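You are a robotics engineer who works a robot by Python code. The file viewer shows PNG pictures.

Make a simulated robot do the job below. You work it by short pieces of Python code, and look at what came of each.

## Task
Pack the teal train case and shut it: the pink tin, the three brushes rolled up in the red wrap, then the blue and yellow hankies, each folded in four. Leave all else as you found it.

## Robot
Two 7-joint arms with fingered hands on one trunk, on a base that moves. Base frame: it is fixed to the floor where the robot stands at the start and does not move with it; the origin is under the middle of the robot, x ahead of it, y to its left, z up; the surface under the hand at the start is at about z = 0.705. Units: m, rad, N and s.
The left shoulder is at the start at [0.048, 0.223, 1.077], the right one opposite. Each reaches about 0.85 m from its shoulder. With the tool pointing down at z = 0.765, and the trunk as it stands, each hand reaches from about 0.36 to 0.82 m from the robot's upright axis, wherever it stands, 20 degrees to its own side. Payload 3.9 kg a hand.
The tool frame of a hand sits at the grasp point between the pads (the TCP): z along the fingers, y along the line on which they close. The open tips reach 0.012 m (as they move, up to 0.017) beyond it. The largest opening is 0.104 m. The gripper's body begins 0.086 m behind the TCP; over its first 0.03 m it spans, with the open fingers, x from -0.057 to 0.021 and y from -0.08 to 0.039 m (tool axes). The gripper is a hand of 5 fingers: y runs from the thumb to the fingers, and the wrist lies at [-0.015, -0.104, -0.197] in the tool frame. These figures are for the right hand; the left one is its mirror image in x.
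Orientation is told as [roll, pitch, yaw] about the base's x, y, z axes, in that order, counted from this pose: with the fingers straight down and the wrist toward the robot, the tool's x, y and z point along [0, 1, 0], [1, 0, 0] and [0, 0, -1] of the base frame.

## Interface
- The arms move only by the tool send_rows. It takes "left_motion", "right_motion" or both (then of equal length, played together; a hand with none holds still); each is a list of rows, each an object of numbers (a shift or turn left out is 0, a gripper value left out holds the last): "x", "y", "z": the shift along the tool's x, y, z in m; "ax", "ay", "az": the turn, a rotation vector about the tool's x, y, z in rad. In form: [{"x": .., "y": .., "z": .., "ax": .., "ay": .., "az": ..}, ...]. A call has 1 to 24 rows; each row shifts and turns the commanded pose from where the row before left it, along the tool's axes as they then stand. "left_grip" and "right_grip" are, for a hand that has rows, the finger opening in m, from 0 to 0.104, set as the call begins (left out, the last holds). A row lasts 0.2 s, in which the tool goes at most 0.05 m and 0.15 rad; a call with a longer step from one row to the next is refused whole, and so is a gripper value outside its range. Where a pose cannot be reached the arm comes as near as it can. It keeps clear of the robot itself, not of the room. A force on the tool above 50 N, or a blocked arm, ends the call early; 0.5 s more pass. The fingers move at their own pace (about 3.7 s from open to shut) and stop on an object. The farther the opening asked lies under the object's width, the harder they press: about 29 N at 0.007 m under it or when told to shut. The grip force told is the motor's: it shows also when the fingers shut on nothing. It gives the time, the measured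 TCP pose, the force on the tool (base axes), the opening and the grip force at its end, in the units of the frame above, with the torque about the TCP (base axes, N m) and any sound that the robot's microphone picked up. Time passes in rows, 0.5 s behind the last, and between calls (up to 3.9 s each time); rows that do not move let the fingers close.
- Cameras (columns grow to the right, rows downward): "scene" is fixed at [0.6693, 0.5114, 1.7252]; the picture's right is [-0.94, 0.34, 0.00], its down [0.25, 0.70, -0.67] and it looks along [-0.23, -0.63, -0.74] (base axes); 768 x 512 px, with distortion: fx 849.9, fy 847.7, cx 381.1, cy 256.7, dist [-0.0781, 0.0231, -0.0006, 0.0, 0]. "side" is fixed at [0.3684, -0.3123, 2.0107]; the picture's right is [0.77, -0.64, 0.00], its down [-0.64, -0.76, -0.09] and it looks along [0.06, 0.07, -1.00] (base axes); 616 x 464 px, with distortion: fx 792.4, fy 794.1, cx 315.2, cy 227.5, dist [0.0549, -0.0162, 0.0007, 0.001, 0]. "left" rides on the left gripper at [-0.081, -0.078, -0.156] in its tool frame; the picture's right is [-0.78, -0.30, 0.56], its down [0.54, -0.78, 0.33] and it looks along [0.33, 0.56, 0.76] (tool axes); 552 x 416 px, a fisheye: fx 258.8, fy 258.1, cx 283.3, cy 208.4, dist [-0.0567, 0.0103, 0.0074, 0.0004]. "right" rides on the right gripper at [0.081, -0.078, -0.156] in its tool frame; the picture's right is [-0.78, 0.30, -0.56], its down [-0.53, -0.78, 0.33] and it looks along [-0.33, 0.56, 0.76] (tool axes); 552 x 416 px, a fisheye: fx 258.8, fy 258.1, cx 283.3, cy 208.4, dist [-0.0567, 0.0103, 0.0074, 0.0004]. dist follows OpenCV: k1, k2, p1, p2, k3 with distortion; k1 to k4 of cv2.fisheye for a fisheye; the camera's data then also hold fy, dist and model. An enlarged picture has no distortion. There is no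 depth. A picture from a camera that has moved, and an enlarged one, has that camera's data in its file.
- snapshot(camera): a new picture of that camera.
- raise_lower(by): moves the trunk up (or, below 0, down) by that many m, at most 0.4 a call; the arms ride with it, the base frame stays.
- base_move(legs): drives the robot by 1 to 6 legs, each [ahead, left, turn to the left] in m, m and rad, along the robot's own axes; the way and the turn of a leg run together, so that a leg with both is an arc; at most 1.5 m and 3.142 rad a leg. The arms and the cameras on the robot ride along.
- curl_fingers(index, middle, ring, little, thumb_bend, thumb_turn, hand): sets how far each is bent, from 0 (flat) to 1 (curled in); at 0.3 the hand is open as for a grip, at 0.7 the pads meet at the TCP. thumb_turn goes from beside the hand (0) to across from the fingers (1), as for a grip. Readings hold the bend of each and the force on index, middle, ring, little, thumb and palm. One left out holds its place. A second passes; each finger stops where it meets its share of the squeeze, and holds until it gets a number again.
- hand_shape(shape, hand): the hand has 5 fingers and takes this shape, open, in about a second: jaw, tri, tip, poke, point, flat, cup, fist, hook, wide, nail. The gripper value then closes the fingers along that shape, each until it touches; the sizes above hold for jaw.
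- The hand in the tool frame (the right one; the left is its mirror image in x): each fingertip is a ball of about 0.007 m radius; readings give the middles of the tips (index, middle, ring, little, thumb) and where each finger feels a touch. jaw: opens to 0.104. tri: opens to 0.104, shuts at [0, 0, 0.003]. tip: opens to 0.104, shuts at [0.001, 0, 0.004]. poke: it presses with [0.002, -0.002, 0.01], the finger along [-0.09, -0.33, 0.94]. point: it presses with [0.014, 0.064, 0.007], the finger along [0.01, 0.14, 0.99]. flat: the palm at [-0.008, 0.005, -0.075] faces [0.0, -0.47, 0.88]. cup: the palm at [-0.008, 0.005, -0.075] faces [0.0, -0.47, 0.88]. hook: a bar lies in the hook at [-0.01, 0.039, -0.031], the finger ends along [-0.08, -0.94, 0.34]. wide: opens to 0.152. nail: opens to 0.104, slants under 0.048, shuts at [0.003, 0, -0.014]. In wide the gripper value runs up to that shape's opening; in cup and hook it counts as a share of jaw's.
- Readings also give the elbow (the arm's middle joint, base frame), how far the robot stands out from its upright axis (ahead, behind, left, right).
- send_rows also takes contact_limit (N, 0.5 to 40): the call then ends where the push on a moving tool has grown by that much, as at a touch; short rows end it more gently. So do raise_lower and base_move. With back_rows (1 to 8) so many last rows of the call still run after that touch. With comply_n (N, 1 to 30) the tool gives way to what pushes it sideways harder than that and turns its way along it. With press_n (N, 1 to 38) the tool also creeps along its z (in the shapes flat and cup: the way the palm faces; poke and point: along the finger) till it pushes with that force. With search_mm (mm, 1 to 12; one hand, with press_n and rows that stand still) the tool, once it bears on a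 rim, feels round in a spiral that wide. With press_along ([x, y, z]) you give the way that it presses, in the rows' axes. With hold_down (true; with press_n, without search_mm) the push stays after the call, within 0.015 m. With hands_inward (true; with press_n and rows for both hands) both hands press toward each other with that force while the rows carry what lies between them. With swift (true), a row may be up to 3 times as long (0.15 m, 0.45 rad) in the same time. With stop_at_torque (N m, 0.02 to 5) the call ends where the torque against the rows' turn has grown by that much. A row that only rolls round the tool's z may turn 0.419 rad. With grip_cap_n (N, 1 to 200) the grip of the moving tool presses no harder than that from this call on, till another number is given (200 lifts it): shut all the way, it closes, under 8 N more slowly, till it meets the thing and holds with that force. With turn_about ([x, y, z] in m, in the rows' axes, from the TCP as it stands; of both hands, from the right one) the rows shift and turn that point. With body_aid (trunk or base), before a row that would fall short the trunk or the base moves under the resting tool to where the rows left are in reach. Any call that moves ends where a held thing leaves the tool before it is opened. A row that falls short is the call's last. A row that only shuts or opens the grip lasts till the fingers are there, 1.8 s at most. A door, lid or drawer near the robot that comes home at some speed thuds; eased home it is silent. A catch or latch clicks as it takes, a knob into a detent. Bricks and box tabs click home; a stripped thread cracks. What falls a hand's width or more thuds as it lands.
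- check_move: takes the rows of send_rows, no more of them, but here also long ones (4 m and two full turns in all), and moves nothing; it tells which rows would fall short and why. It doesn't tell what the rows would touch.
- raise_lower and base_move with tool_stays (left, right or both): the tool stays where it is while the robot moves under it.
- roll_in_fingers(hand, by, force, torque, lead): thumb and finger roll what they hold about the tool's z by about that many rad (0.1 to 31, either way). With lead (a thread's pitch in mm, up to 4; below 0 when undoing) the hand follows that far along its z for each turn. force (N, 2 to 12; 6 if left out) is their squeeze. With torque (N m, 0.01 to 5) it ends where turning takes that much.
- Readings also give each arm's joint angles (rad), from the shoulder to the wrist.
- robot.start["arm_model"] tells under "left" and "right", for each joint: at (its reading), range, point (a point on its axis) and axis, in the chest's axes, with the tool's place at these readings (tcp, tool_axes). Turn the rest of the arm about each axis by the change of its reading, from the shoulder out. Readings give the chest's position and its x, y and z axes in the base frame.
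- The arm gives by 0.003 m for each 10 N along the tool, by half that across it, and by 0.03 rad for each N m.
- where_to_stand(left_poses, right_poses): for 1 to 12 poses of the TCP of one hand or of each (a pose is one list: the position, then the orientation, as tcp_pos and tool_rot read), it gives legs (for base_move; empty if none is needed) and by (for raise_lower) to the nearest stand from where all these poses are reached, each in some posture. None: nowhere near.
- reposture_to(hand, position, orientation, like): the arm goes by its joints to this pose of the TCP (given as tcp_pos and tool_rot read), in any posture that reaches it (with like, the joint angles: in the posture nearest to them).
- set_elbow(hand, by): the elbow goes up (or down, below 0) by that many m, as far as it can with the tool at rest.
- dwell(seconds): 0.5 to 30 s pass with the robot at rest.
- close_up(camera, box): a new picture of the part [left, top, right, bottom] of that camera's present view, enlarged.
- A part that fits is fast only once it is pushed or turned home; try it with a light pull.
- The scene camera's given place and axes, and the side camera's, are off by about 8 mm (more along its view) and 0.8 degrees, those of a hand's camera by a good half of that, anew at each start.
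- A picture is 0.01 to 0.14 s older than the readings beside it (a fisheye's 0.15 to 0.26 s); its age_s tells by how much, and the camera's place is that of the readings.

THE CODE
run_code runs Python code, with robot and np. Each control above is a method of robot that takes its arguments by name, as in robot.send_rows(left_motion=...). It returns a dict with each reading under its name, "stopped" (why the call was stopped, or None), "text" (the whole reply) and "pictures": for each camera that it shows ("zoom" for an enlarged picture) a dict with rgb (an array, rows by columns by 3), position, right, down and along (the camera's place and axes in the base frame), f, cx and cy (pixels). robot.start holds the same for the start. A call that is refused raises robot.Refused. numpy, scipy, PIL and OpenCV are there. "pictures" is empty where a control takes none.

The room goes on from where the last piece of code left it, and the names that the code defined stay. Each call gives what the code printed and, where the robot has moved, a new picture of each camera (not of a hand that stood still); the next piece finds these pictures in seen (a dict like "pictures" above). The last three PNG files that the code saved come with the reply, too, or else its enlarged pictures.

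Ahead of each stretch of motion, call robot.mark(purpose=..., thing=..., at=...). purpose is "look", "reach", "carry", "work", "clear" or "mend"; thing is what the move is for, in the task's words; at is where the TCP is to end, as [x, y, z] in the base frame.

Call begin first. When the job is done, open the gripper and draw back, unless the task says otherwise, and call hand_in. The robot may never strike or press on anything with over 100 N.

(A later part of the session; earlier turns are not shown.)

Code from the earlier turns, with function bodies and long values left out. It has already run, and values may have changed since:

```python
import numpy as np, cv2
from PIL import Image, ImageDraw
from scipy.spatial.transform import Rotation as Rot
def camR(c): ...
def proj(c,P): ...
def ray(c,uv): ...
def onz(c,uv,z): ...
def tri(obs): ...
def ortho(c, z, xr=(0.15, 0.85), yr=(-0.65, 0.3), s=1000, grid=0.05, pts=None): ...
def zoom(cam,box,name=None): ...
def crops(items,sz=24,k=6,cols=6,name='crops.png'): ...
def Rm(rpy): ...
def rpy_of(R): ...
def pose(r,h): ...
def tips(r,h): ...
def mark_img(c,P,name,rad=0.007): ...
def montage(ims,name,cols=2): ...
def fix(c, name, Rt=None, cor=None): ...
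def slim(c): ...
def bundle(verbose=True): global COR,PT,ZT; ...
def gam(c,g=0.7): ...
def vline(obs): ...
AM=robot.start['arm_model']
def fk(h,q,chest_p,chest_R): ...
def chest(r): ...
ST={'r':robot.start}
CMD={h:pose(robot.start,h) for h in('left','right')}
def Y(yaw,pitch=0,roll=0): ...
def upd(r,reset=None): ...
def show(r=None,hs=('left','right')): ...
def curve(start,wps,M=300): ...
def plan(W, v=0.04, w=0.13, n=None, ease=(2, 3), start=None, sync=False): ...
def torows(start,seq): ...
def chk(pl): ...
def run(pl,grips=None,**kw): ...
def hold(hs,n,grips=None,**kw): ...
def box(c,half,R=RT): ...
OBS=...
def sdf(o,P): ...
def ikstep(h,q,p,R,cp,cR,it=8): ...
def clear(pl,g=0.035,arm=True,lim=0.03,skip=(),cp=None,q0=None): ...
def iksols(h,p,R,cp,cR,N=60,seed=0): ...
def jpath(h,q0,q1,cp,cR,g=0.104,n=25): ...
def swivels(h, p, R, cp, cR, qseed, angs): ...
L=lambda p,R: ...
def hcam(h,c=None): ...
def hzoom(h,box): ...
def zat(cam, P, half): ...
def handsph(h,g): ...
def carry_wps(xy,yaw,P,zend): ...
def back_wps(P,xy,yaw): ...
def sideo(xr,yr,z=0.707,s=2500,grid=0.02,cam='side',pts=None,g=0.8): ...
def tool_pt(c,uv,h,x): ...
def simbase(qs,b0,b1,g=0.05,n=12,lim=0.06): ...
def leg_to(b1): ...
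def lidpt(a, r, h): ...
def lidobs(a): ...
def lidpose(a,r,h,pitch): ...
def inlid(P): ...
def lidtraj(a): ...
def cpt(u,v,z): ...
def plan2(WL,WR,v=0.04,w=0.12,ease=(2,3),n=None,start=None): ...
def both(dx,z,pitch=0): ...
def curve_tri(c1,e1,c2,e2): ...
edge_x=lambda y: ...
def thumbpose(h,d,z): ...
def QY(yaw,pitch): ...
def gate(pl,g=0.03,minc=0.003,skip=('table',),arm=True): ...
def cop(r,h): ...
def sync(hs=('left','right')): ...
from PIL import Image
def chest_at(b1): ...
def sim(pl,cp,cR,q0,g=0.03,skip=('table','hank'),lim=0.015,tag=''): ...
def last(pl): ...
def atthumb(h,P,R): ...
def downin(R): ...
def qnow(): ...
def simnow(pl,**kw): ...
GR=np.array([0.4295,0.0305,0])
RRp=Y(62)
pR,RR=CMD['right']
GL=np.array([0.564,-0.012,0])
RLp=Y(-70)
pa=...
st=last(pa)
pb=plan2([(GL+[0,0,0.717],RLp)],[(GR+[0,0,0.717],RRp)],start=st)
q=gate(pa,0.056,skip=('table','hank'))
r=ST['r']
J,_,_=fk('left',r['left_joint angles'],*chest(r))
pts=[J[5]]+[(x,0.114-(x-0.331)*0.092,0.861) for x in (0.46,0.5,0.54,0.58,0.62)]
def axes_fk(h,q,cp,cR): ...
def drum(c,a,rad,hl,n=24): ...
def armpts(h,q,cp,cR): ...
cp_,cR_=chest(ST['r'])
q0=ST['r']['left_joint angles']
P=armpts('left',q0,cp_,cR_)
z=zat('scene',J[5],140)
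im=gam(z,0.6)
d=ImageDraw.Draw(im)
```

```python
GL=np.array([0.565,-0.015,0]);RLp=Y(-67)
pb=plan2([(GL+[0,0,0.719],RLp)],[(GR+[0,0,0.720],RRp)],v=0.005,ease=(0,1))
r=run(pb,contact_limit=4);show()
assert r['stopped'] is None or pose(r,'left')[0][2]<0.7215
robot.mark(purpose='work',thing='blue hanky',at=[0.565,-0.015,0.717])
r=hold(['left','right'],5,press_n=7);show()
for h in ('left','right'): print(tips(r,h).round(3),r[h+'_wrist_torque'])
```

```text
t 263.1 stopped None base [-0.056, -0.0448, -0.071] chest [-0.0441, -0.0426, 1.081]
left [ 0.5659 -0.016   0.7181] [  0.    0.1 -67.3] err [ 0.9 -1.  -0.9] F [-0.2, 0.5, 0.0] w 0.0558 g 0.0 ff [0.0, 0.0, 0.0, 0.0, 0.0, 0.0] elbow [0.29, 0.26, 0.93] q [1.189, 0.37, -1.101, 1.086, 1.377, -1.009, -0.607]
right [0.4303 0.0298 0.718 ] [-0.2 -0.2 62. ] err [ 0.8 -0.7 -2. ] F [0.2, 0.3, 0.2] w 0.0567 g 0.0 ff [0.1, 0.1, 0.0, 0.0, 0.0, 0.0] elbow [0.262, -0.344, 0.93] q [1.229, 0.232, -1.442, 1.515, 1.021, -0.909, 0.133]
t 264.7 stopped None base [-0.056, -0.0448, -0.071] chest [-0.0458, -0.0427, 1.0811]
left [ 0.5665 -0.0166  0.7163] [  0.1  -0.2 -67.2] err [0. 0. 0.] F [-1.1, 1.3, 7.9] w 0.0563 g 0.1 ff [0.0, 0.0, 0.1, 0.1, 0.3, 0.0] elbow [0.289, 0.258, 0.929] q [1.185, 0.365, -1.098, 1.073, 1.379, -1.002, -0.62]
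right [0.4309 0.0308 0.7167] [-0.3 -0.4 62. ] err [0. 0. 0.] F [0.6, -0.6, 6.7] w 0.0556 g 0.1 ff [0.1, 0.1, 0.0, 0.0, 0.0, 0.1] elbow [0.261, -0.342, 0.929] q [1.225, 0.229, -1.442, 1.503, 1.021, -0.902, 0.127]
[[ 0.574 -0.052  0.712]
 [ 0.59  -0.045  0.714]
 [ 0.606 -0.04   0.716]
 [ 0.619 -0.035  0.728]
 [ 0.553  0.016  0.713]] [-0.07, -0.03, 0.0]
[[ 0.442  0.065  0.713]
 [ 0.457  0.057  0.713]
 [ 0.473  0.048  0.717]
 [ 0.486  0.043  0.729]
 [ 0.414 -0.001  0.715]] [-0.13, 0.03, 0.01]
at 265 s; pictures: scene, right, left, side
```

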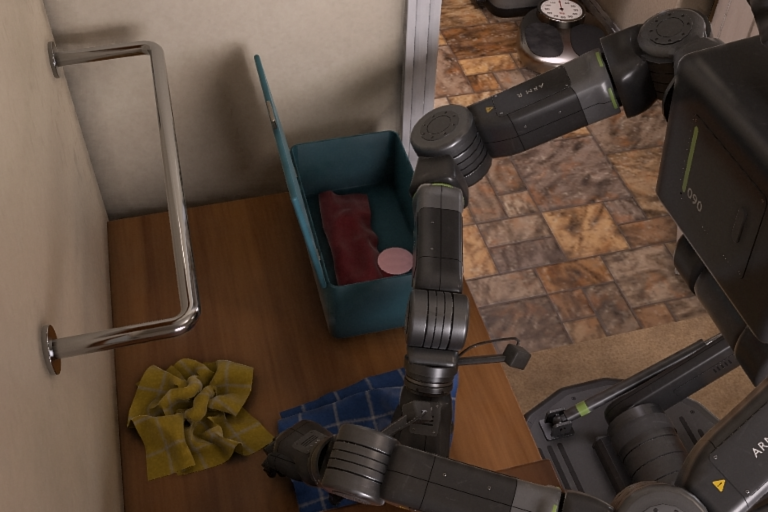

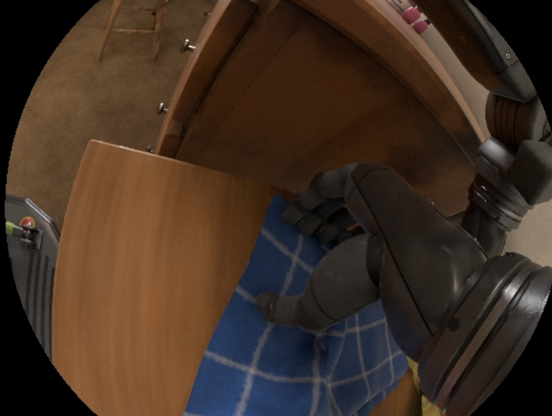

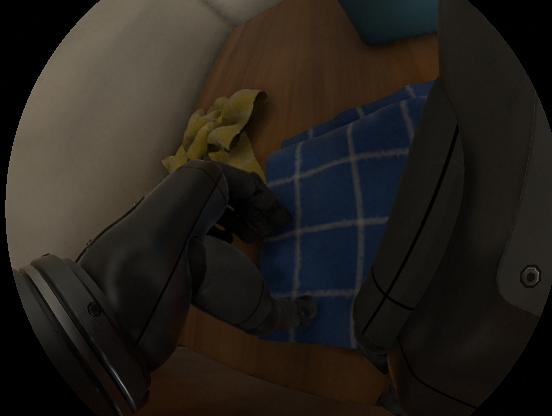

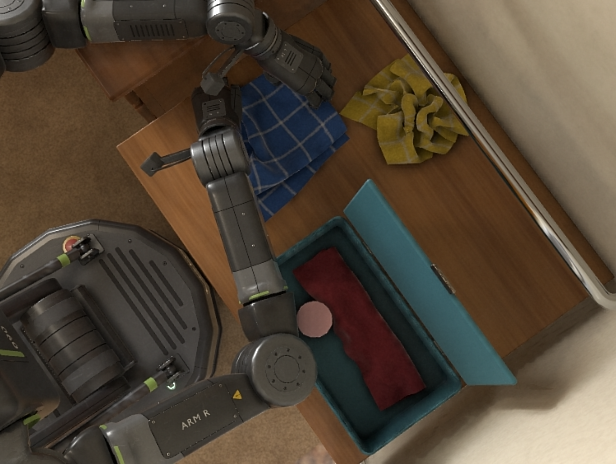

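```python
r=hold(['left','right'],11,{'left':0.0,'right':0.0},press_n=7,grip_cap_n=12);show()
sync()
pL,RL=CMD['left'];pR,RR=CMD['right']
pl=plan2([(pL+[0,-0.001,0.02],RL),((0.564,-0.014,0.775),Y(-74))],[(pR+[-0.008,0,0.02],RR),((0.39,0.026,0.775),Y(69))],v=0.014,ease=(2,1))
simnow(pl,g=0.0)
r=run(pl);show()
gam(zat('left',pose(r,'left')[0],100),0.5).save('s1.png');gam(zat('right',pose(r,'right')[0],100),0.5).save('s2.png')
```

```text
t 269.6 stopped None base [-0.056, -0.0448, -0.071] chest [-0.0458, -0.0428, 1.0811]
left [ 0.5659 -0.0169  0.7173] [  0.    0.  -67.2] err [0. 0. 0.] F [-1.3, 1.1, 6.3] w 0.0 g 11.9 ff [0.1, 0.0, 0.0, 0.0, 2.0, 0.0] elbow [0.29, 0.258, 0.929] q [1.187, 0.363, -1.098, 1.075, 1.375, -1.007, -0.614]
right [0.4309 0.0302 0.7176] [-0.3 -0.4 62.1] err [0. 0. 0.] F [-0.1, -1.1, 7.5] w 0.0 g 12.0 ff [0.0, 0.0, 0.0, 0.0, 0.0, 0.0] elbow [0.261, -0.343, 0.929] q [1.227, 0.229, -1.44, 1.504, 1.025, -0.904, 0.126]
 l 7 {'chest': (-0.001, 'wrist', 0)} ik 0.000 marg (0.76, 2) dq 0.05 elb [0.3  0.26 0.95] q [ 1.27  0.38 -1.07  1.1   1.46 -1.15 -0.7 ]
 r 7 {} ik 0.000 marg (0.64, 2) dq 0.04 elb [ 0.27 -0.36  0.95] q [ 1.3   0.3  -1.41  1.71  1.13 -1.01  0.11]
 arm-arm 0.009 0
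t 271.5 stopped None base [-0.056, -0.0448, -0.071] chest [-0.0442, -0.0427, 1.081]
left [ 0.5643 -0.0125  0.7717] [  0.1   0.  -73.9] err [ 0.3  1.5 -3.3] F [-0.3, 0.3, 0.0] w 0.0 g 12.1 ff [0.0, 0.0, 0.0, 0.1, 0.0, 0.0] elbow [0.298, 0.264, 0.952] q [1.26, 0.384, -1.058, 1.115, 1.449, -1.147, -0.693]
right [0.3894 0.0258 0.7714] [ 0.2  0.3 68.9] err [-0.6 -0.2 -3.6] F [0.4, 0.1, -0.1] w 0.0 g 11.6 ff [0.1, 0.0, 0.0, 0.1, 0.0, 0.0] elbow [0.266, -0.362, 0.951] q [1.292, 0.29, -1.405, 1.709, 1.115, -1.025, 0.115]
at 272 s; pictures: scene, right, left, side, s1.png, s2.png
```

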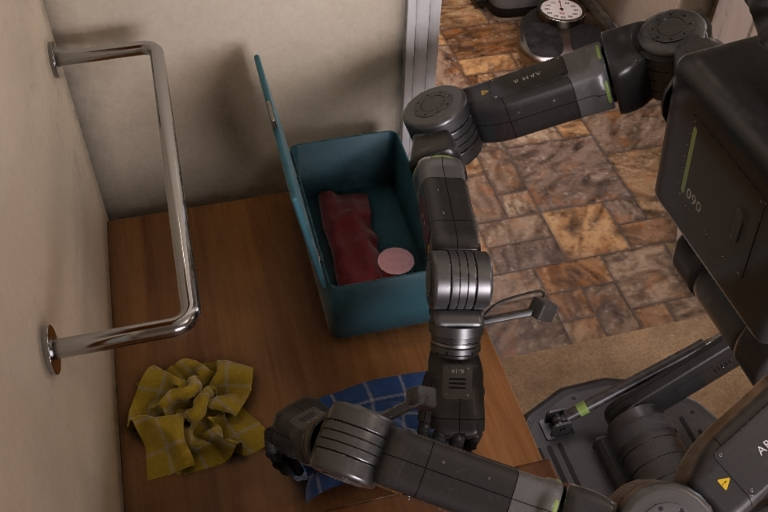

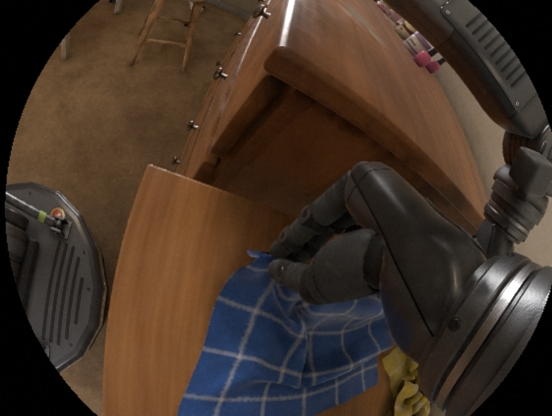

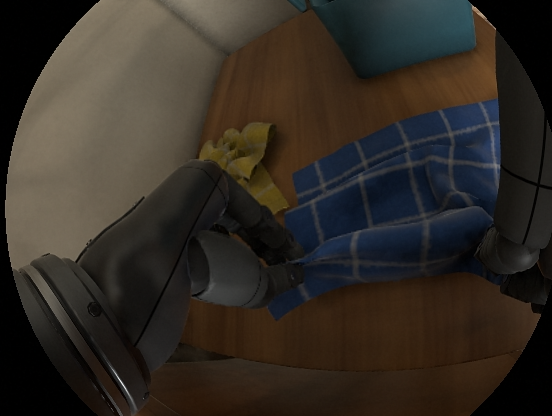

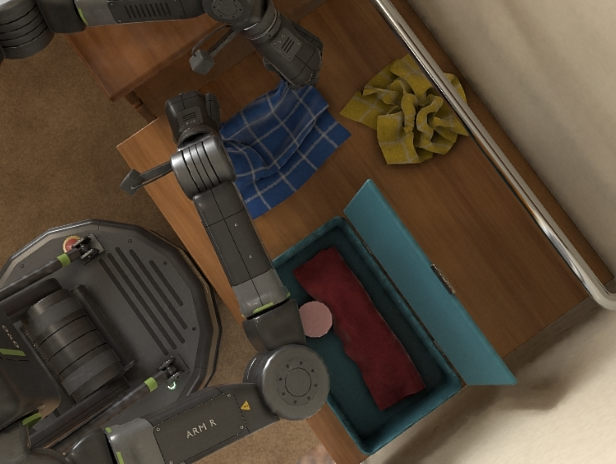

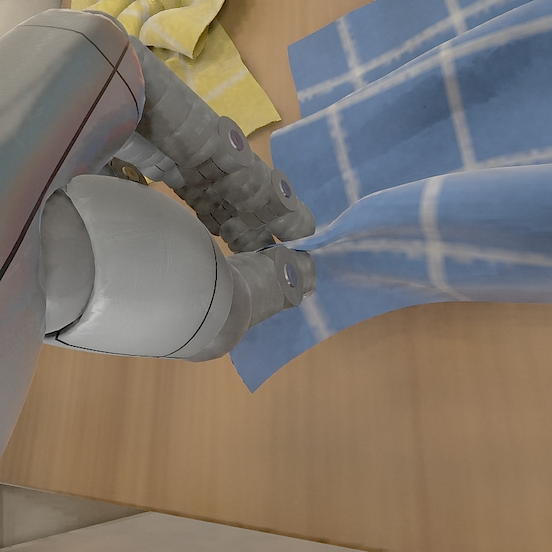

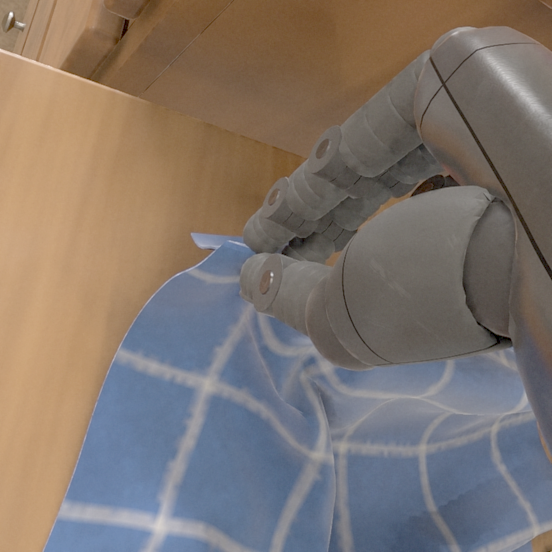

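```python
pc=plan2([((0.562,0.002,0.86),Y(-86)),((0.562,0.048,0.94),Y(-92))],[((0.365,0.025,0.865),Y(79)),((0.360,0.066,0.95),Y(82))],v=0.025,ease=(2,3))
q=gate(pc,0.0,skip=('table','hank'))
r=run(pc);show()
gam(zat('left',(0.46,0.05,0.83),150),0.5).save('s1.png');gam(zat('right',(0.46,0.05,0.83),150),0.5).save('s2.png')
gam(zat('side',(0.46,0.05,0.83),110),0.6).save('s3.png')
```

```text
left 10 rows {} ('ikerr 0.000', 'elbow', array([0.322, 0.275, 1.039]), 'q', array([ 1.55,  0.41, -0.96,  0.98,  1.69, -1.59, -0.99]))
right 10 rows {} ('ikerr 0.000', 'elbow', array([ 0.302, -0.32 ,  1.049]), 'q', array([ 1.6 ,  0.16, -1.22,  1.69,  1.5 , -1.26,  0.01]))
arm-arm 0.04 0
every row is in reach
left fingertips at the last pose, as now bent (base frame): [[0.556, 0.046, 0.933], [0.572, 0.046, 0.933], [0.588, 0.048, 0.937], [0.604, 0.046, 0.95], [0.562, 0.06, 0.933]]
right fingertips at the last pose, as now bent (base frame): [[0.356, 0.07, 0.943], [0.372, 0.066, 0.943], [0.388, 0.062, 0.946], [0.403, 0.063, 0.958], [0.359, 0.057, 0.944]]
t 274.8 stopped None base [-0.056, -0.0448, -0.071] chest [-0.0441, -0.0422, 1.0816]
left [0.5605 0.0486 0.9362] [ -0.3  -0.1 -91.8] err [-1.5  0.6 -3.8] F [-0.5, 0.4, 0.1] w 0.0 g 11.9 ff [0.0, 0.0, 0.0, 0.0, 0.0, 0.0] elbow [0.318, 0.276, 1.038] q [1.539, 0.424, -0.956, 0.995, 1.689, -1.592, -0.981]
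right [0.3606 0.0671 0.9463] [ 0.3  0.4 81.7] err [ 0.6  1.1 -3.7] F [0.4, 0.1, -0.5] w 0.0 g 12.1 ff [0.1, 0.0, 0.0, 0.0, 0.1, 0.1] elbow [0.3, -0.319, 1.047] q [1.592, 0.145, -1.225, 1.681, 1.487, -1.269, 0.012]
at 275 s; pictures: scene, right, left, side, s1.png, s2.png, s3.png
```

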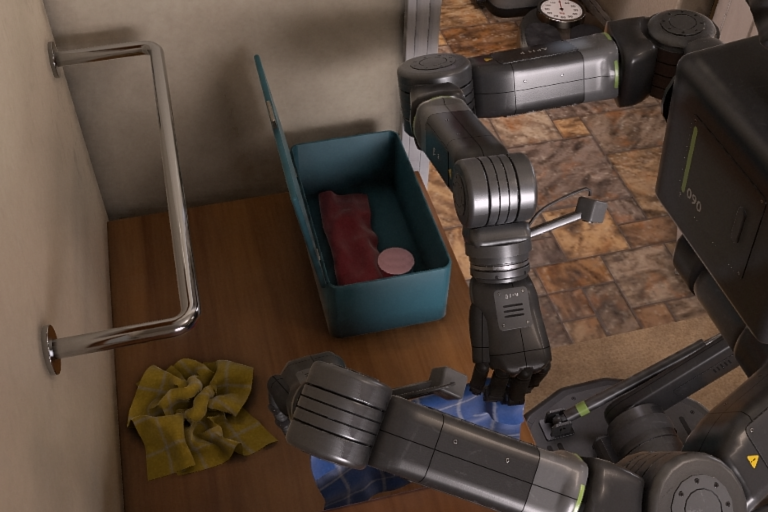

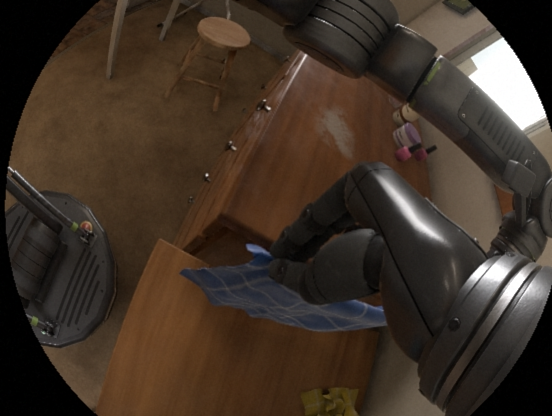

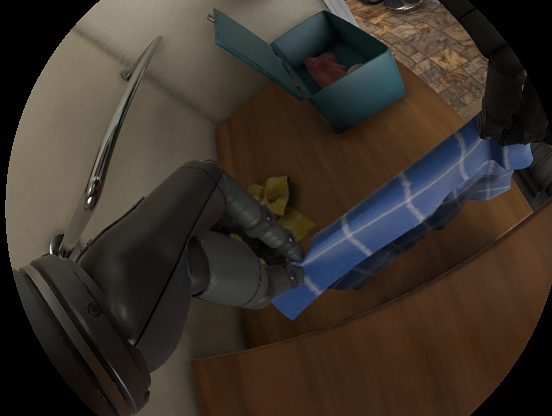

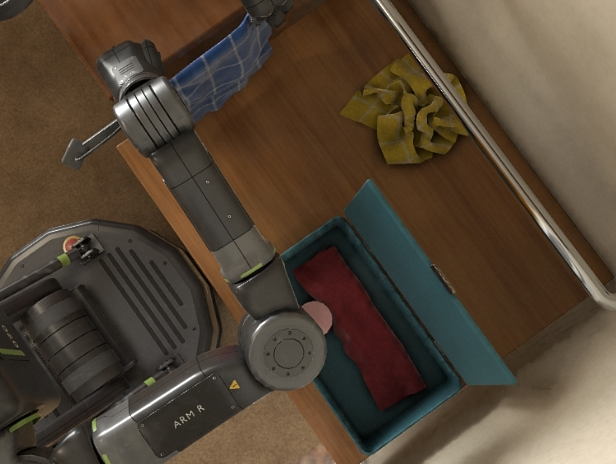

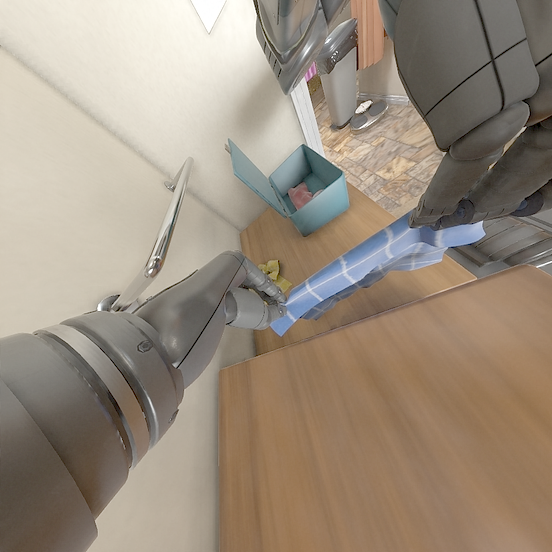

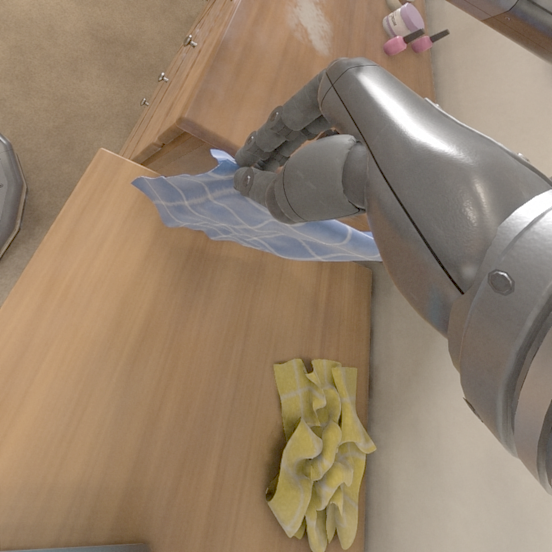

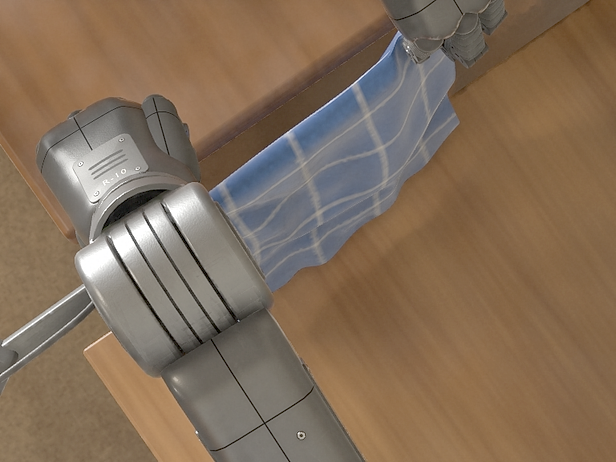

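```python
zs=zat('side',(0.46,0.05,0.75),90);cr=hcam('right');cl=hcam('left');zr=zat('right',(0.37,0.06,0.73),60);zl=zat('left',(0.55,0.05,0.73),60);zsc=zat('scene',(0.47,0.04,0.74),120)
def grid_marks(c,P,g=0.5,col=(0,255,0)):
    im=gam(c,g);d=ImageDraw.Draw(im)
    for u_,v_ in proj(c,P): d.ellipse([u_-2,v_-2,u_+2,v_+2],outline=col)
    return im
line=[(x,0.066-(x-0.36)*0.09,0.705) for x in np.arange(0.32,0.62,0.02)]
grid_marks(zs,line).save('s1.png');montage([grid_marks(zr,line),grid_marks(zl,line)],'s2.png');grid_marks(zsc,line).save('s3.png')
```

```text
at 278 s; pictures: s1.png, s2.png, s3.png
```

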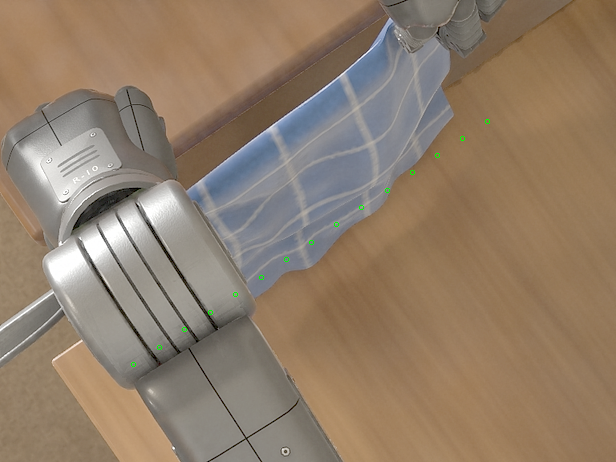

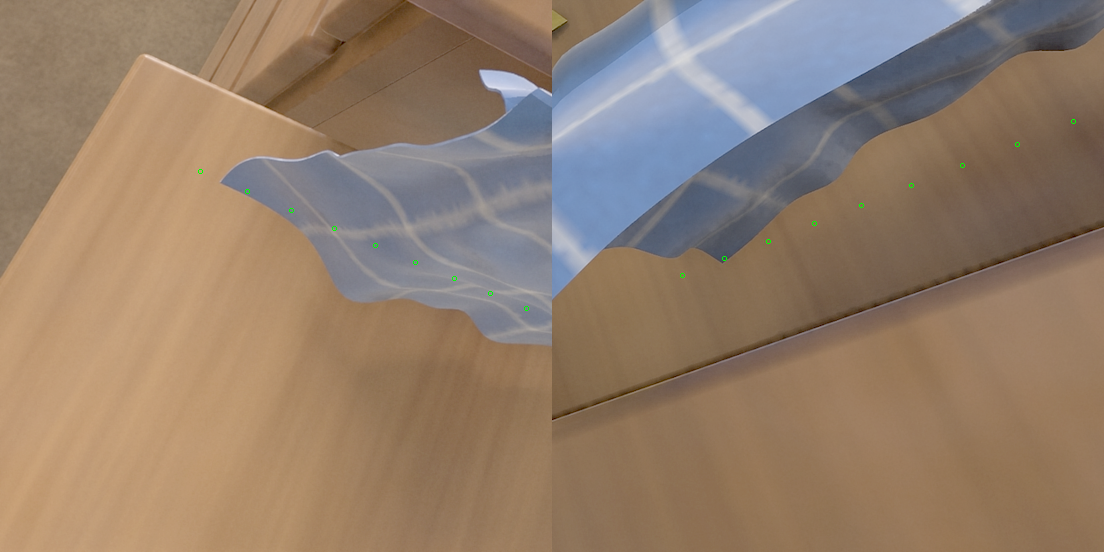

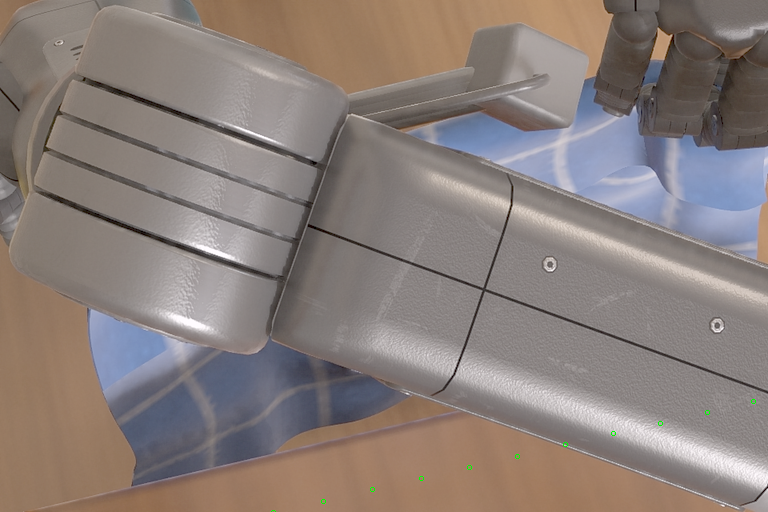

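```python
pe=plan2([((0.556,-0.07,0.955),Y(-93)),((0.552,-0.193,0.945),Y(-93))],[((0.354,-0.053,0.965),Y(82)),((0.350,-0.176,0.956),Y(82))],v=0.026,ease=(3,4))
q=simnow(pe,g=0.0,lim=0.03,tag='right');st=last(pe)
pf=plan2([((0.553,-0.17,0.917),Y(-93,2)),((0.557,-0.10,0.848),Y(-93,8)),((0.562,-0.03,0.772),Y(-93,16)),((0.565,0.015,0.727),Y(-93,20))],
         [((0.351,-0.153,0.93),Y(82,-2)),((0.355,-0.08,0.858),Y(82,-8)),((0.360,-0.006,0.778),Y(82,-16)),((0.363,0.044,0.727),Y(82,-20))],v=0.02,ease=(2,3),start=st)
q=simnow(pf,q0=q,g=0.03,lim=0.03,tag='lay')
print(chk({h:pe[h]+pf[h] for h in pe})['text'][:60])
```

```text
right l 13 {'lid': (0.012, 'pip', 12)} ik 0.000 marg (0.17, 2) dq 0.09 elb [0.32 0.07 1.09] q [ 1.72 -0.23 -1.03  0.36  1.61 -1.41 -1.  ]
right r 13 {'rwall': (0.002, 'elbow', 12), 'frame': (-0.006, 'elbow', 12)} ik 0.000 marg (0.53, 4) dq 0.07 elb [ 0.19 -0.51  1.03] q [ 1.45  0.83 -1.    1.98  1.8  -1.39 -0.36]
right arm-arm 0.08 0
lay l 19 {'lid': (0.012, 'pip', 0), 'rail': (0.027, 'wrist', 7), 'railL': (0.027, 'wrist', 7)} ik 0.000 marg (0.19, 2) dq 0.07 elb [0.32 0.2  0.98] q [ 1.37  0.18 -1.25  0.75  1.42 -1.36 -1.07]
lay r 19 {'rwall': (0.004, 'elbow', 0), 'frame': (-0.005, 'elbow', 0), 'cF': (0.0, 'fore', 18), 'cL': (0.001, 'fore', 18)} ik 0.000 marg (0.5, 4) dq 0.04 elb [ 0.2  -0.39  0.87] q [ 0.96  0.38 -1.25  1.69  1.32 -0.71 -0.51]
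lay arm-arm 0.08 3
every row is in reach
left fingertips at the last pose, as now bent (base frame): [[0.559, 0.015, 0.719], [0.575, 0.014, 0.719], [0.591, 0.015, 0.724], [0.607, 0.007, 0.735], [0.566, 0.028, 0.724]]
right fingertips at the last pose, as now bent (base frame): [[0.358, 0.049, 0.721], [0.374, 0.045, 0.72], [0.39, 0.041, 0.722], [0.404, 0.036, 0.735], [0.362, 0.037, 0.718]]
every row is in reach
left fingertips at the last pose, as n
at 278 s; pictures: scene, side
```

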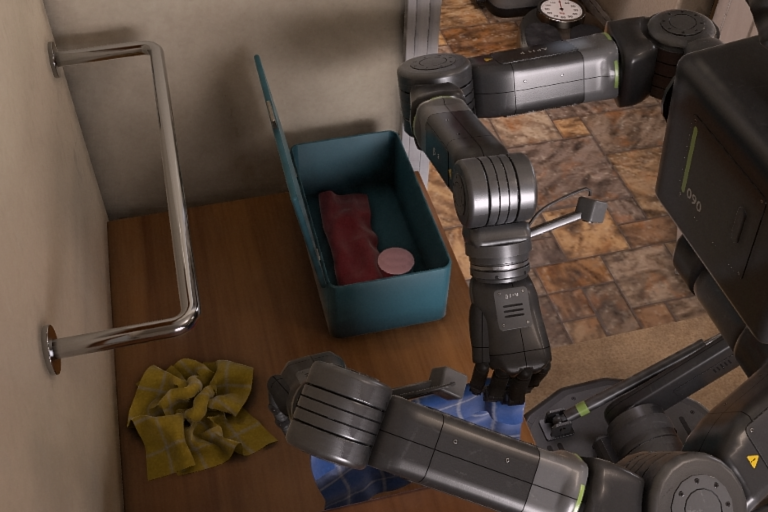

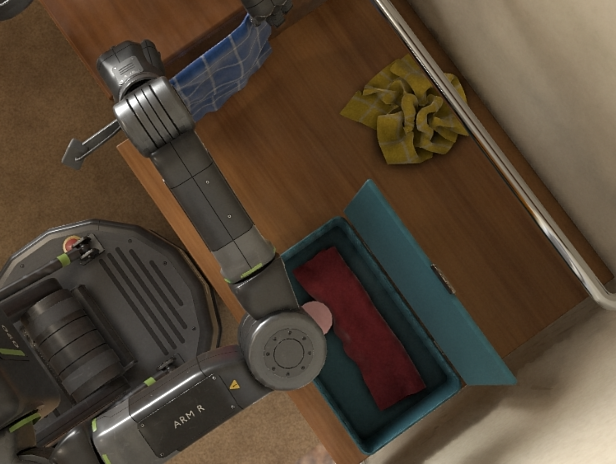

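```python
pe=plan2([((0.556,-0.07,0.955),Y(-93,-6)),((0.552,-0.192,0.945),Y(-93,-14))],[((0.354,-0.053,0.965),Y(80,8)),((0.350,-0.175,0.956),Y(78,20))],v=0.026,ease=(3,4))
q=simnow(pe,g=0.0,lim=0.03,tag='right');st=last(pe)
pf=plan2([((0.553,-0.169,0.917),Y(-93,-11)),((0.557,-0.10,0.848),Y(-93,0)),((0.562,-0.03,0.772),Y(-93,13)),((0.565,0.015,0.727),Y(-93,20))],
         [((0.351,-0.152,0.93),Y(78,17)),((0.355,-0.08,0.858),Y(78,6)),((0.360,-0.006,0.778),Y(78,-6)),((0.363,0.044,0.727),Y(78,-13))],v=0.02,ease=(2,3),start=st)
q=simnow(pf,q0=q,g=0.03,lim=0.03,tag='lay')
print(chk({h:pe[h]+pf[h] for h in pe})['text'][:60])
```

```text
right l 13 {'lid': (0.017, 'pip', 12)} ik 0.000 marg (0.35, 2) dq 0.05 elb [0.33 0.12 1.04] q [ 1.57 -0.05 -0.94  0.67  1.68 -1.3  -0.96]
right r 13 {} ik 0.000 marg (0.38, 6) dq 0.05 elb [ 0.24 -0.47  1.07] q [ 1.66  0.65 -1.18  1.92  1.7  -1.63 -0.14]
right arm-arm 0.078 12
lay l 19 {'lid': (0.015, 'pip', 0)} ik 0.000 marg (0.36, 2) dq 0.03 elb [0.32 0.2  0.98] q [ 1.37  0.18 -1.24  0.75  1.41 -1.36 -1.07]
lay r 19 {'cF': (0.019, 'fore', 18), 'cL': (0.019, 'fore', 18)} ik 0.000 marg (0.4, 6) dq 0.05 elb [ 0.23 -0.38  0.89] q [ 1.06  0.36 -1.35  1.72  1.14 -0.76 -0.22]
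lay arm-arm 0.077 4
every row is in reach
left fingertips at the last pose, as now bent (base frame): [[0.559, 0.015, 0.719], [0.575, 0.014, 0.719], [0.591, 0.015, 0.724], [0.607, 0.008, 0.735], [0.566, 0.028, 0.724]]
right fingertips at the last pose, as now bent (base frame): [[0.358, 0.049, 0.721], [0.374, 0.044, 0.72], [0.39, 0.039, 0.723], [0.403, 0.035, 0.736], [0.361, 0.036, 0.719]]
every row is in reach
left fingertips at the last pose, as n
at 278 s; pictures: scene, side
```

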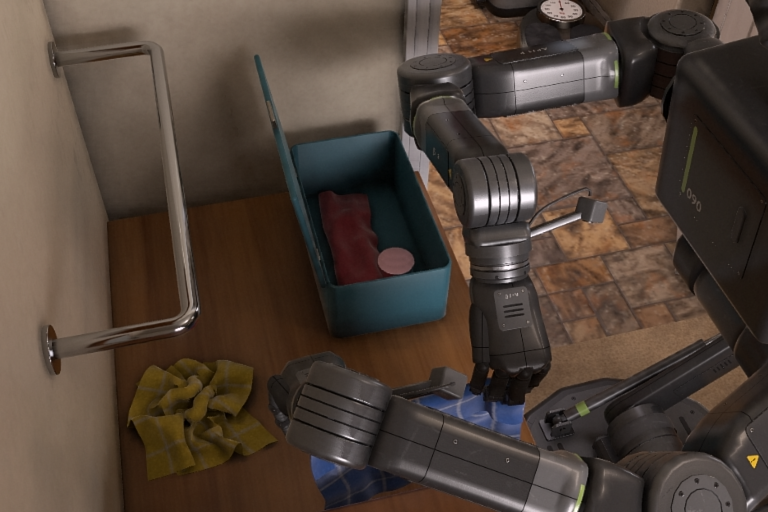

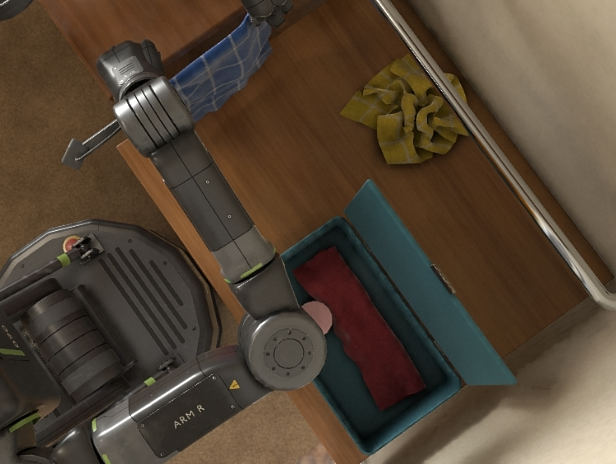

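```python
r=run(pe);show()
gam(zat('scene',(0.45,-0.19,0.78),120),0.6).save('s1.png')
pf=plan2([((0.552,-0.186,0.927),Y(-93,-12)),((0.553,-0.165,0.902),Y(-93,-9)),((0.557,-0.10,0.84),Y(-93,1)),((0.562,-0.03,0.771),Y(-93,13)),((0.565,0.012,0.732),Y(-93,20))],
         [((0.350,-0.169,0.938),Y(78,18)),((0.351,-0.148,0.913),Y(78,15)),((0.355,-0.08,0.848),Y(78,5)),((0.360,-0.006,0.776),Y(78,-6)),((0.363,0.040,0.732),Y(78,-13))],v=0.018,ease=(2,3))
q=gate(pf,0.0,skip=('table','hank'))
r=run(pf);show()
sideo((0.28,0.64),(-0.23,0.12),0.708,s=2600,g=0.6).save('s2.png')
montage([gam(zat('left',(0.5,0.03,0.71),120),0.5),gam(zat('right',(0.38,0.02,0.71),120),0.5)],'s3.png')
```

```text
t 281.6 stopped None base [-0.056, -0.0448, -0.071] chest [-0.044, -0.0442, 1.081]
left [ 0.5522 -0.1913  0.9411] [  0.  -13.7 -92.9] err [ 0.2  0.7 -3.9] F [-1.3, 0.3, 0.3] w 0.0 g 12.5 ff [0.0, 0.0, 0.0, 0.0, 0.0, 0.0] elbow [0.331, 0.128, 1.044] q [1.573, -0.031, -0.977, 0.689, 1.724, -1.29, -0.96]
right [ 0.3511 -0.1739  0.9533] [ 0.5 20.1 78. ] err [ 1.1  1.1 -2.7] F [1.9, 0.1, -0.3] w 0.0 g 12.0 ff [0.1, 0.1, 0.1, 0.0, 0.0, 0.1] elbow [0.24, -0.465, 1.074] q [1.67, 0.634, -1.201, 1.904, 1.709, -1.62, -0.136]
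left 20 rows {('lid', 'pip'): (0.018, 0)} ('ikerr 0.000', 'elbow', array([0.324, 0.198, 0.982]), 'q', array([ 1.4 ,  0.19, -1.28,  0.76,  1.45, -1.35, -1.05]))
right 20 rows {('cF', 'fore'): (0.024, 19), ('cL', 'fore'): (0.024, 19)} ('ikerr 0.000', 'elbow', array([ 0.228, -0.384,  0.896]), 'q', array([ 1.08,  0.37, -1.36,  1.74,  1.15, -0.76, -0.2 ]))
arm-arm 0.078 3
every row is in reach
left fingertips at the last pose, as now bent (base frame): [[0.559, 0.012, 0.724], [0.575, 0.011, 0.724], [0.591, 0.012, 0.729], [0.607, 0.005, 0.74], [0.566, 0.025, 0.729]]
right fingertips at the last pose, as now bent (base frame): [[0.359, 0.045, 0.726], [0.374, 0.04, 0.725], [0.39, 0.035, 0.728], [0.404, 0.031, 0.741], [0.361, 0.033, 0.724]]
t 287.4 stopped None base [-0.056, -0.0448, -0.071] chest [-0.0442, -0.0431, 1.081]
left [0.5638 0.0133 0.7288] [  0.1  20.  -92.8] err [-1.2  1.3 -3.2] F [-0.7, 0.4, 0.3] w 0.0 g 12.2 ff [0.0, 0.0, 0.0, 0.1, 0.0, 0.1] elbow [0.32, 0.201, 0.978] q [1.381, 0.195, -1.26, 0.777, 1.431, -1.351, -1.045]
right [0.3628 0.0409 0.7288] [  0.2 -12.7  78. ] err [-0.2  0.9 -3.2] F [0.6, 0.1, 0.5] w 0.0 g 12.4 ff [0.1, 0.0, 0.0, 0.0, 0.0, 0.0] elbow [0.225, -0.382, 0.894] q [1.07, 0.36, -1.353, 1.728, 1.143, -0.771, -0.208]
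at 287 s; pictures: scene, right, left, side, s1.png, s2.png, s3.png
```

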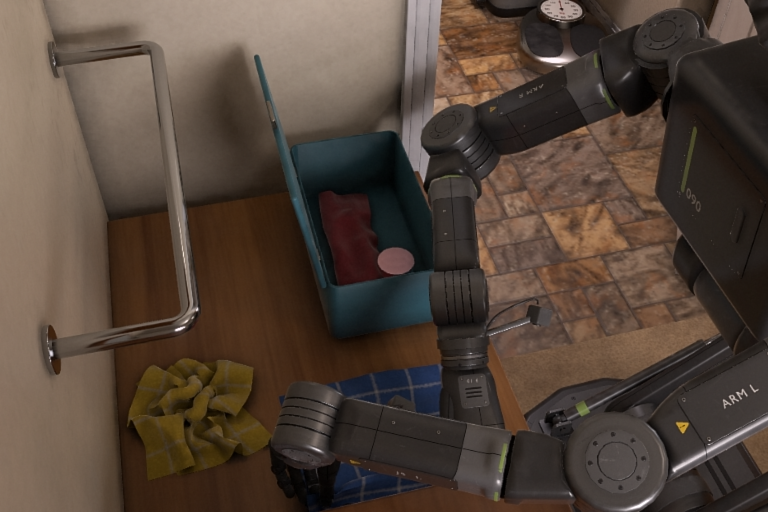

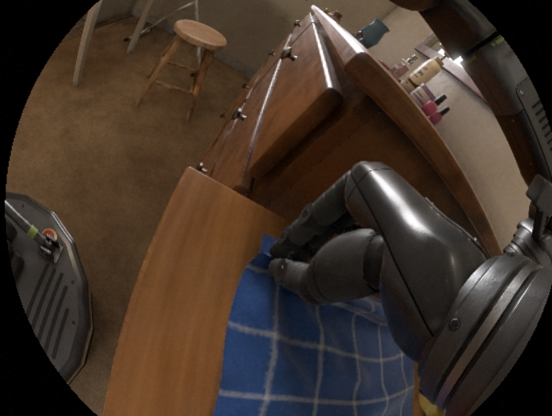

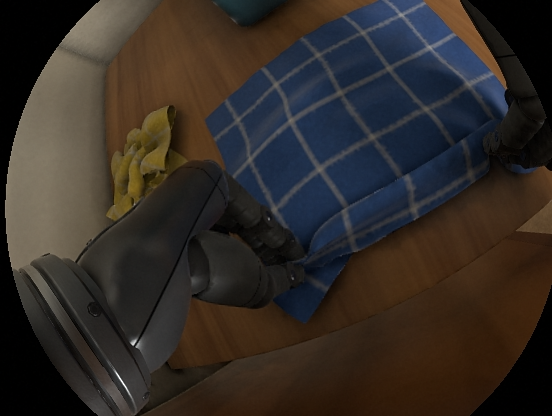

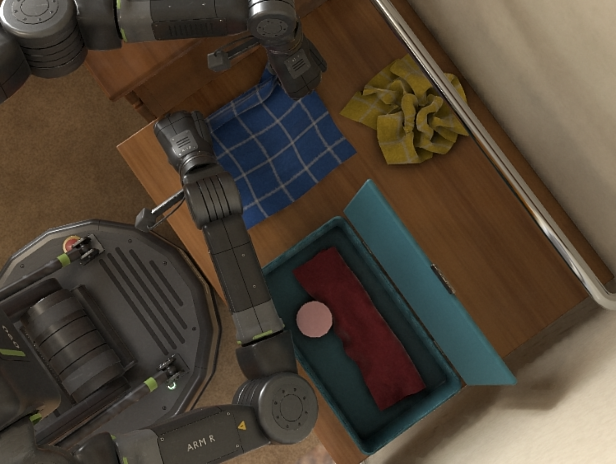

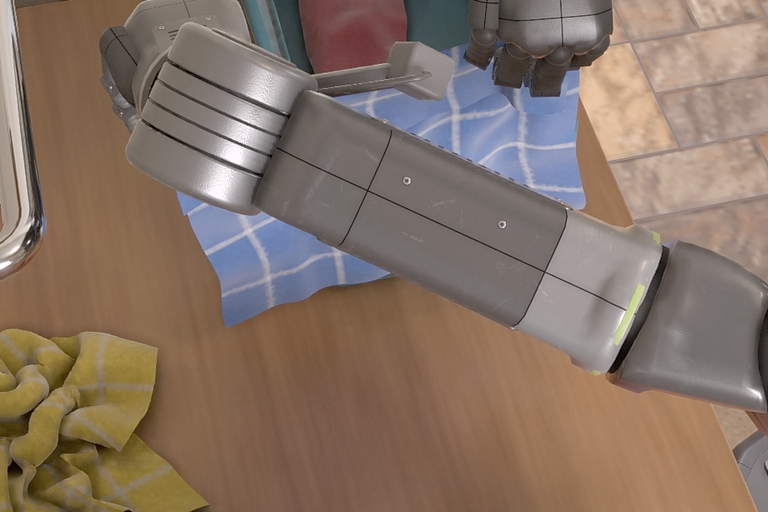

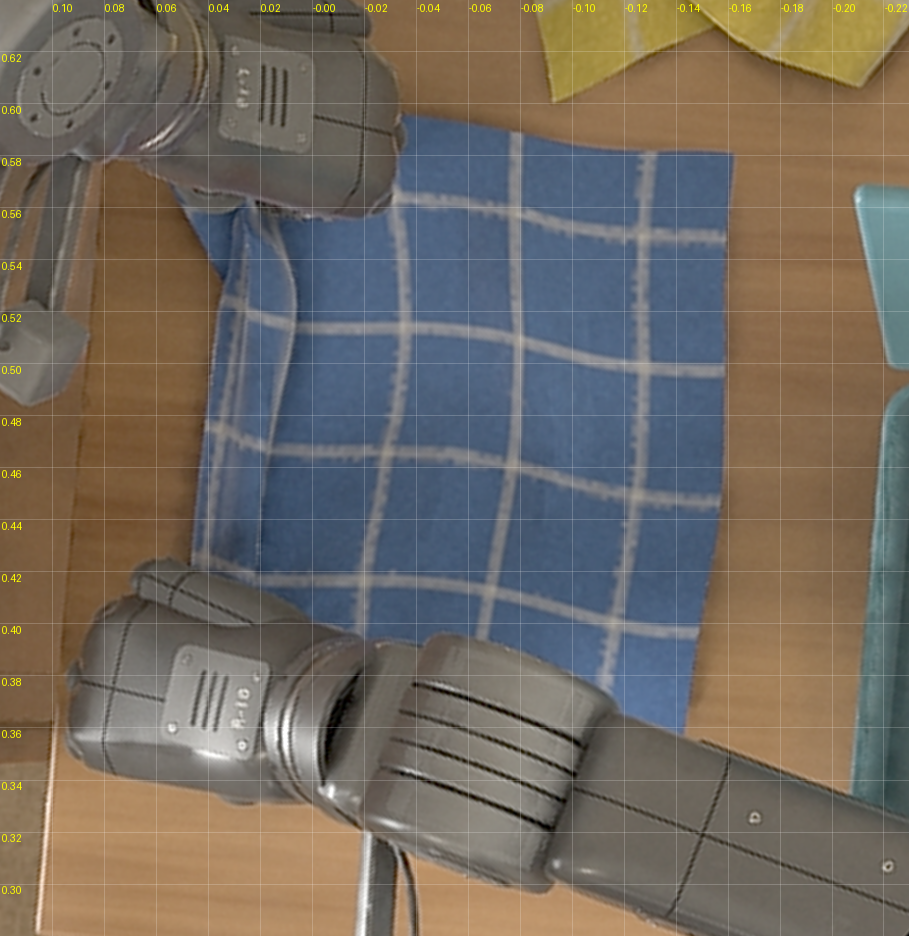

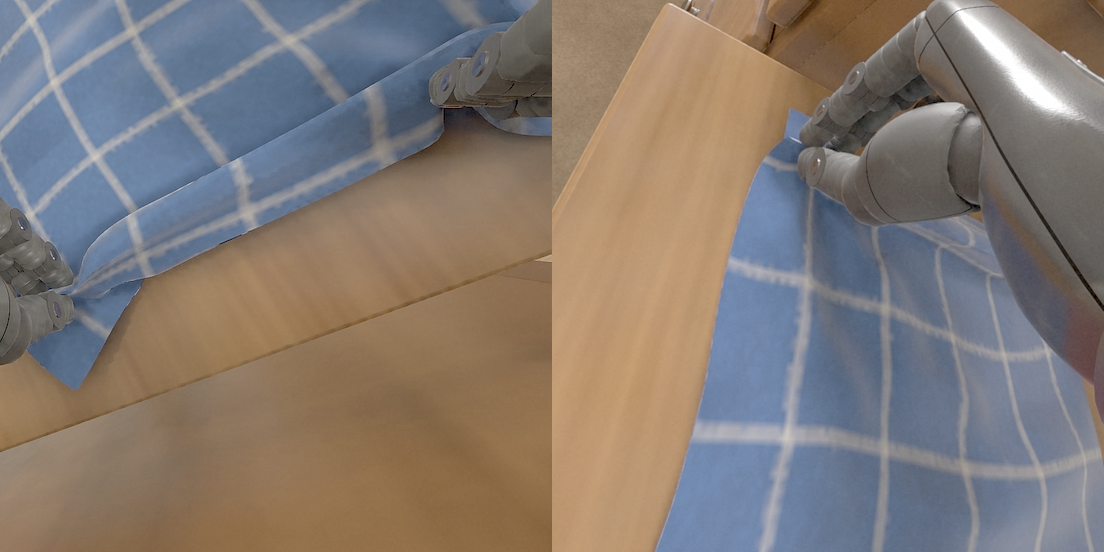

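```python
pL,RL=CMD['left'];pR,RR=CMD['right']
pl=plan2([(pL+[0,0.002,0.018],Y(-93,17)),((0.564,-0.005,0.765),Y(-92,8)),((0.562,-0.03,0.758),Y(-90,0))],[(pR+[0,0.002,0.018],Y(78,-11)),((0.36,0.02,0.765),Y(80,-5)),((0.357,-0.012,0.758),Y(82,0))],v=0.012,w=0.07,ease=(2,2))
for h in pl: pl[h]=[CMD[h]]*3+pl[h]
q=gate(pl,0.056,skip=('table','hank'))
r=run(pl,{'left':0.056,'right':0.056});show()
sideo((0.28,0.64),(-0.19,0.12),0.708,s=2600,g=0.5,cam='left').save('s1.png')
sideo((0.28,0.64),(-0.19,0.12),0.708,s=2600,g=0.5,cam='right').save('s2.png')
sideo((0.28,0.64),(-0.19,0.12),0.708,s=2600,g=0.6).save('s3.png')
```

```text
left 12 rows {} ('ikerr 0.000', 'elbow', array([0.314, 0.224, 0.96 ]), 'q', array([ 1.31,  0.26, -1.09,  0.86,  1.6 , -1.25, -1.08]))
right 12 rows {('cF', 'fore'): (0.023, 0), ('cL', 'fore'): (0.023, 0)} ('ikerr 0.000', 'elbow', array([ 0.245, -0.398,  0.936]), 'q', array([ 1.22,  0.41, -1.37,  1.8 ,  1.26, -1.03, -0.21]))
arm-arm 0.084 11
every row is in reach
left fingertips at the last pose, as now bent (base frame): [[0.556, -0.032, 0.751], [0.572, -0.032, 0.75], [0.588, -0.029, 0.755], [0.604, -0.031, 0.768], [0.562, -0.019, 0.751]]
right fingertips at the last pose, as now bent (base frame): [[0.352, -0.008, 0.751], [0.368, -0.012, 0.751], [0.384, -0.015, 0.754], [0.399, -0.015, 0.767], [0.355, -0.02, 0.752]]
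t 291.1 stopped None base [-0.056, -0.0448, -0.071] chest [-0.0443, -0.0431, 1.0813]
left [ 0.5615 -0.0287  0.7543] [  0.1   0.1 -89.8] err [-0.5  1.3 -3.7] F [-0.3, 0.5, 0.2] w 0.0541 g 0.1 ff [0.0, 0.2, 0.0, 0.0, 0.0, 0.0] elbow [0.311, 0.227, 0.961] q [1.309, 0.271, -1.107, 0.874, 1.614, -1.237, -1.082]
right [ 0.3563 -0.0114  0.7552] [ 0.2  0.1 82.1] err [-0.7  0.6 -2.8] F [0.1, 0.2, 0.2] w 0.0563 g 0.0 ff [0.1, 0.0, 0.0, 0.1, 0.0, 0.0] elbow [0.243, -0.398, 0.934] q [1.213, 0.405, -1.365, 1.792, 1.258, -1.031, -0.211]
at 291 s; pictures: scene, right, left, side, s1.png, s2.png, s3.png
```

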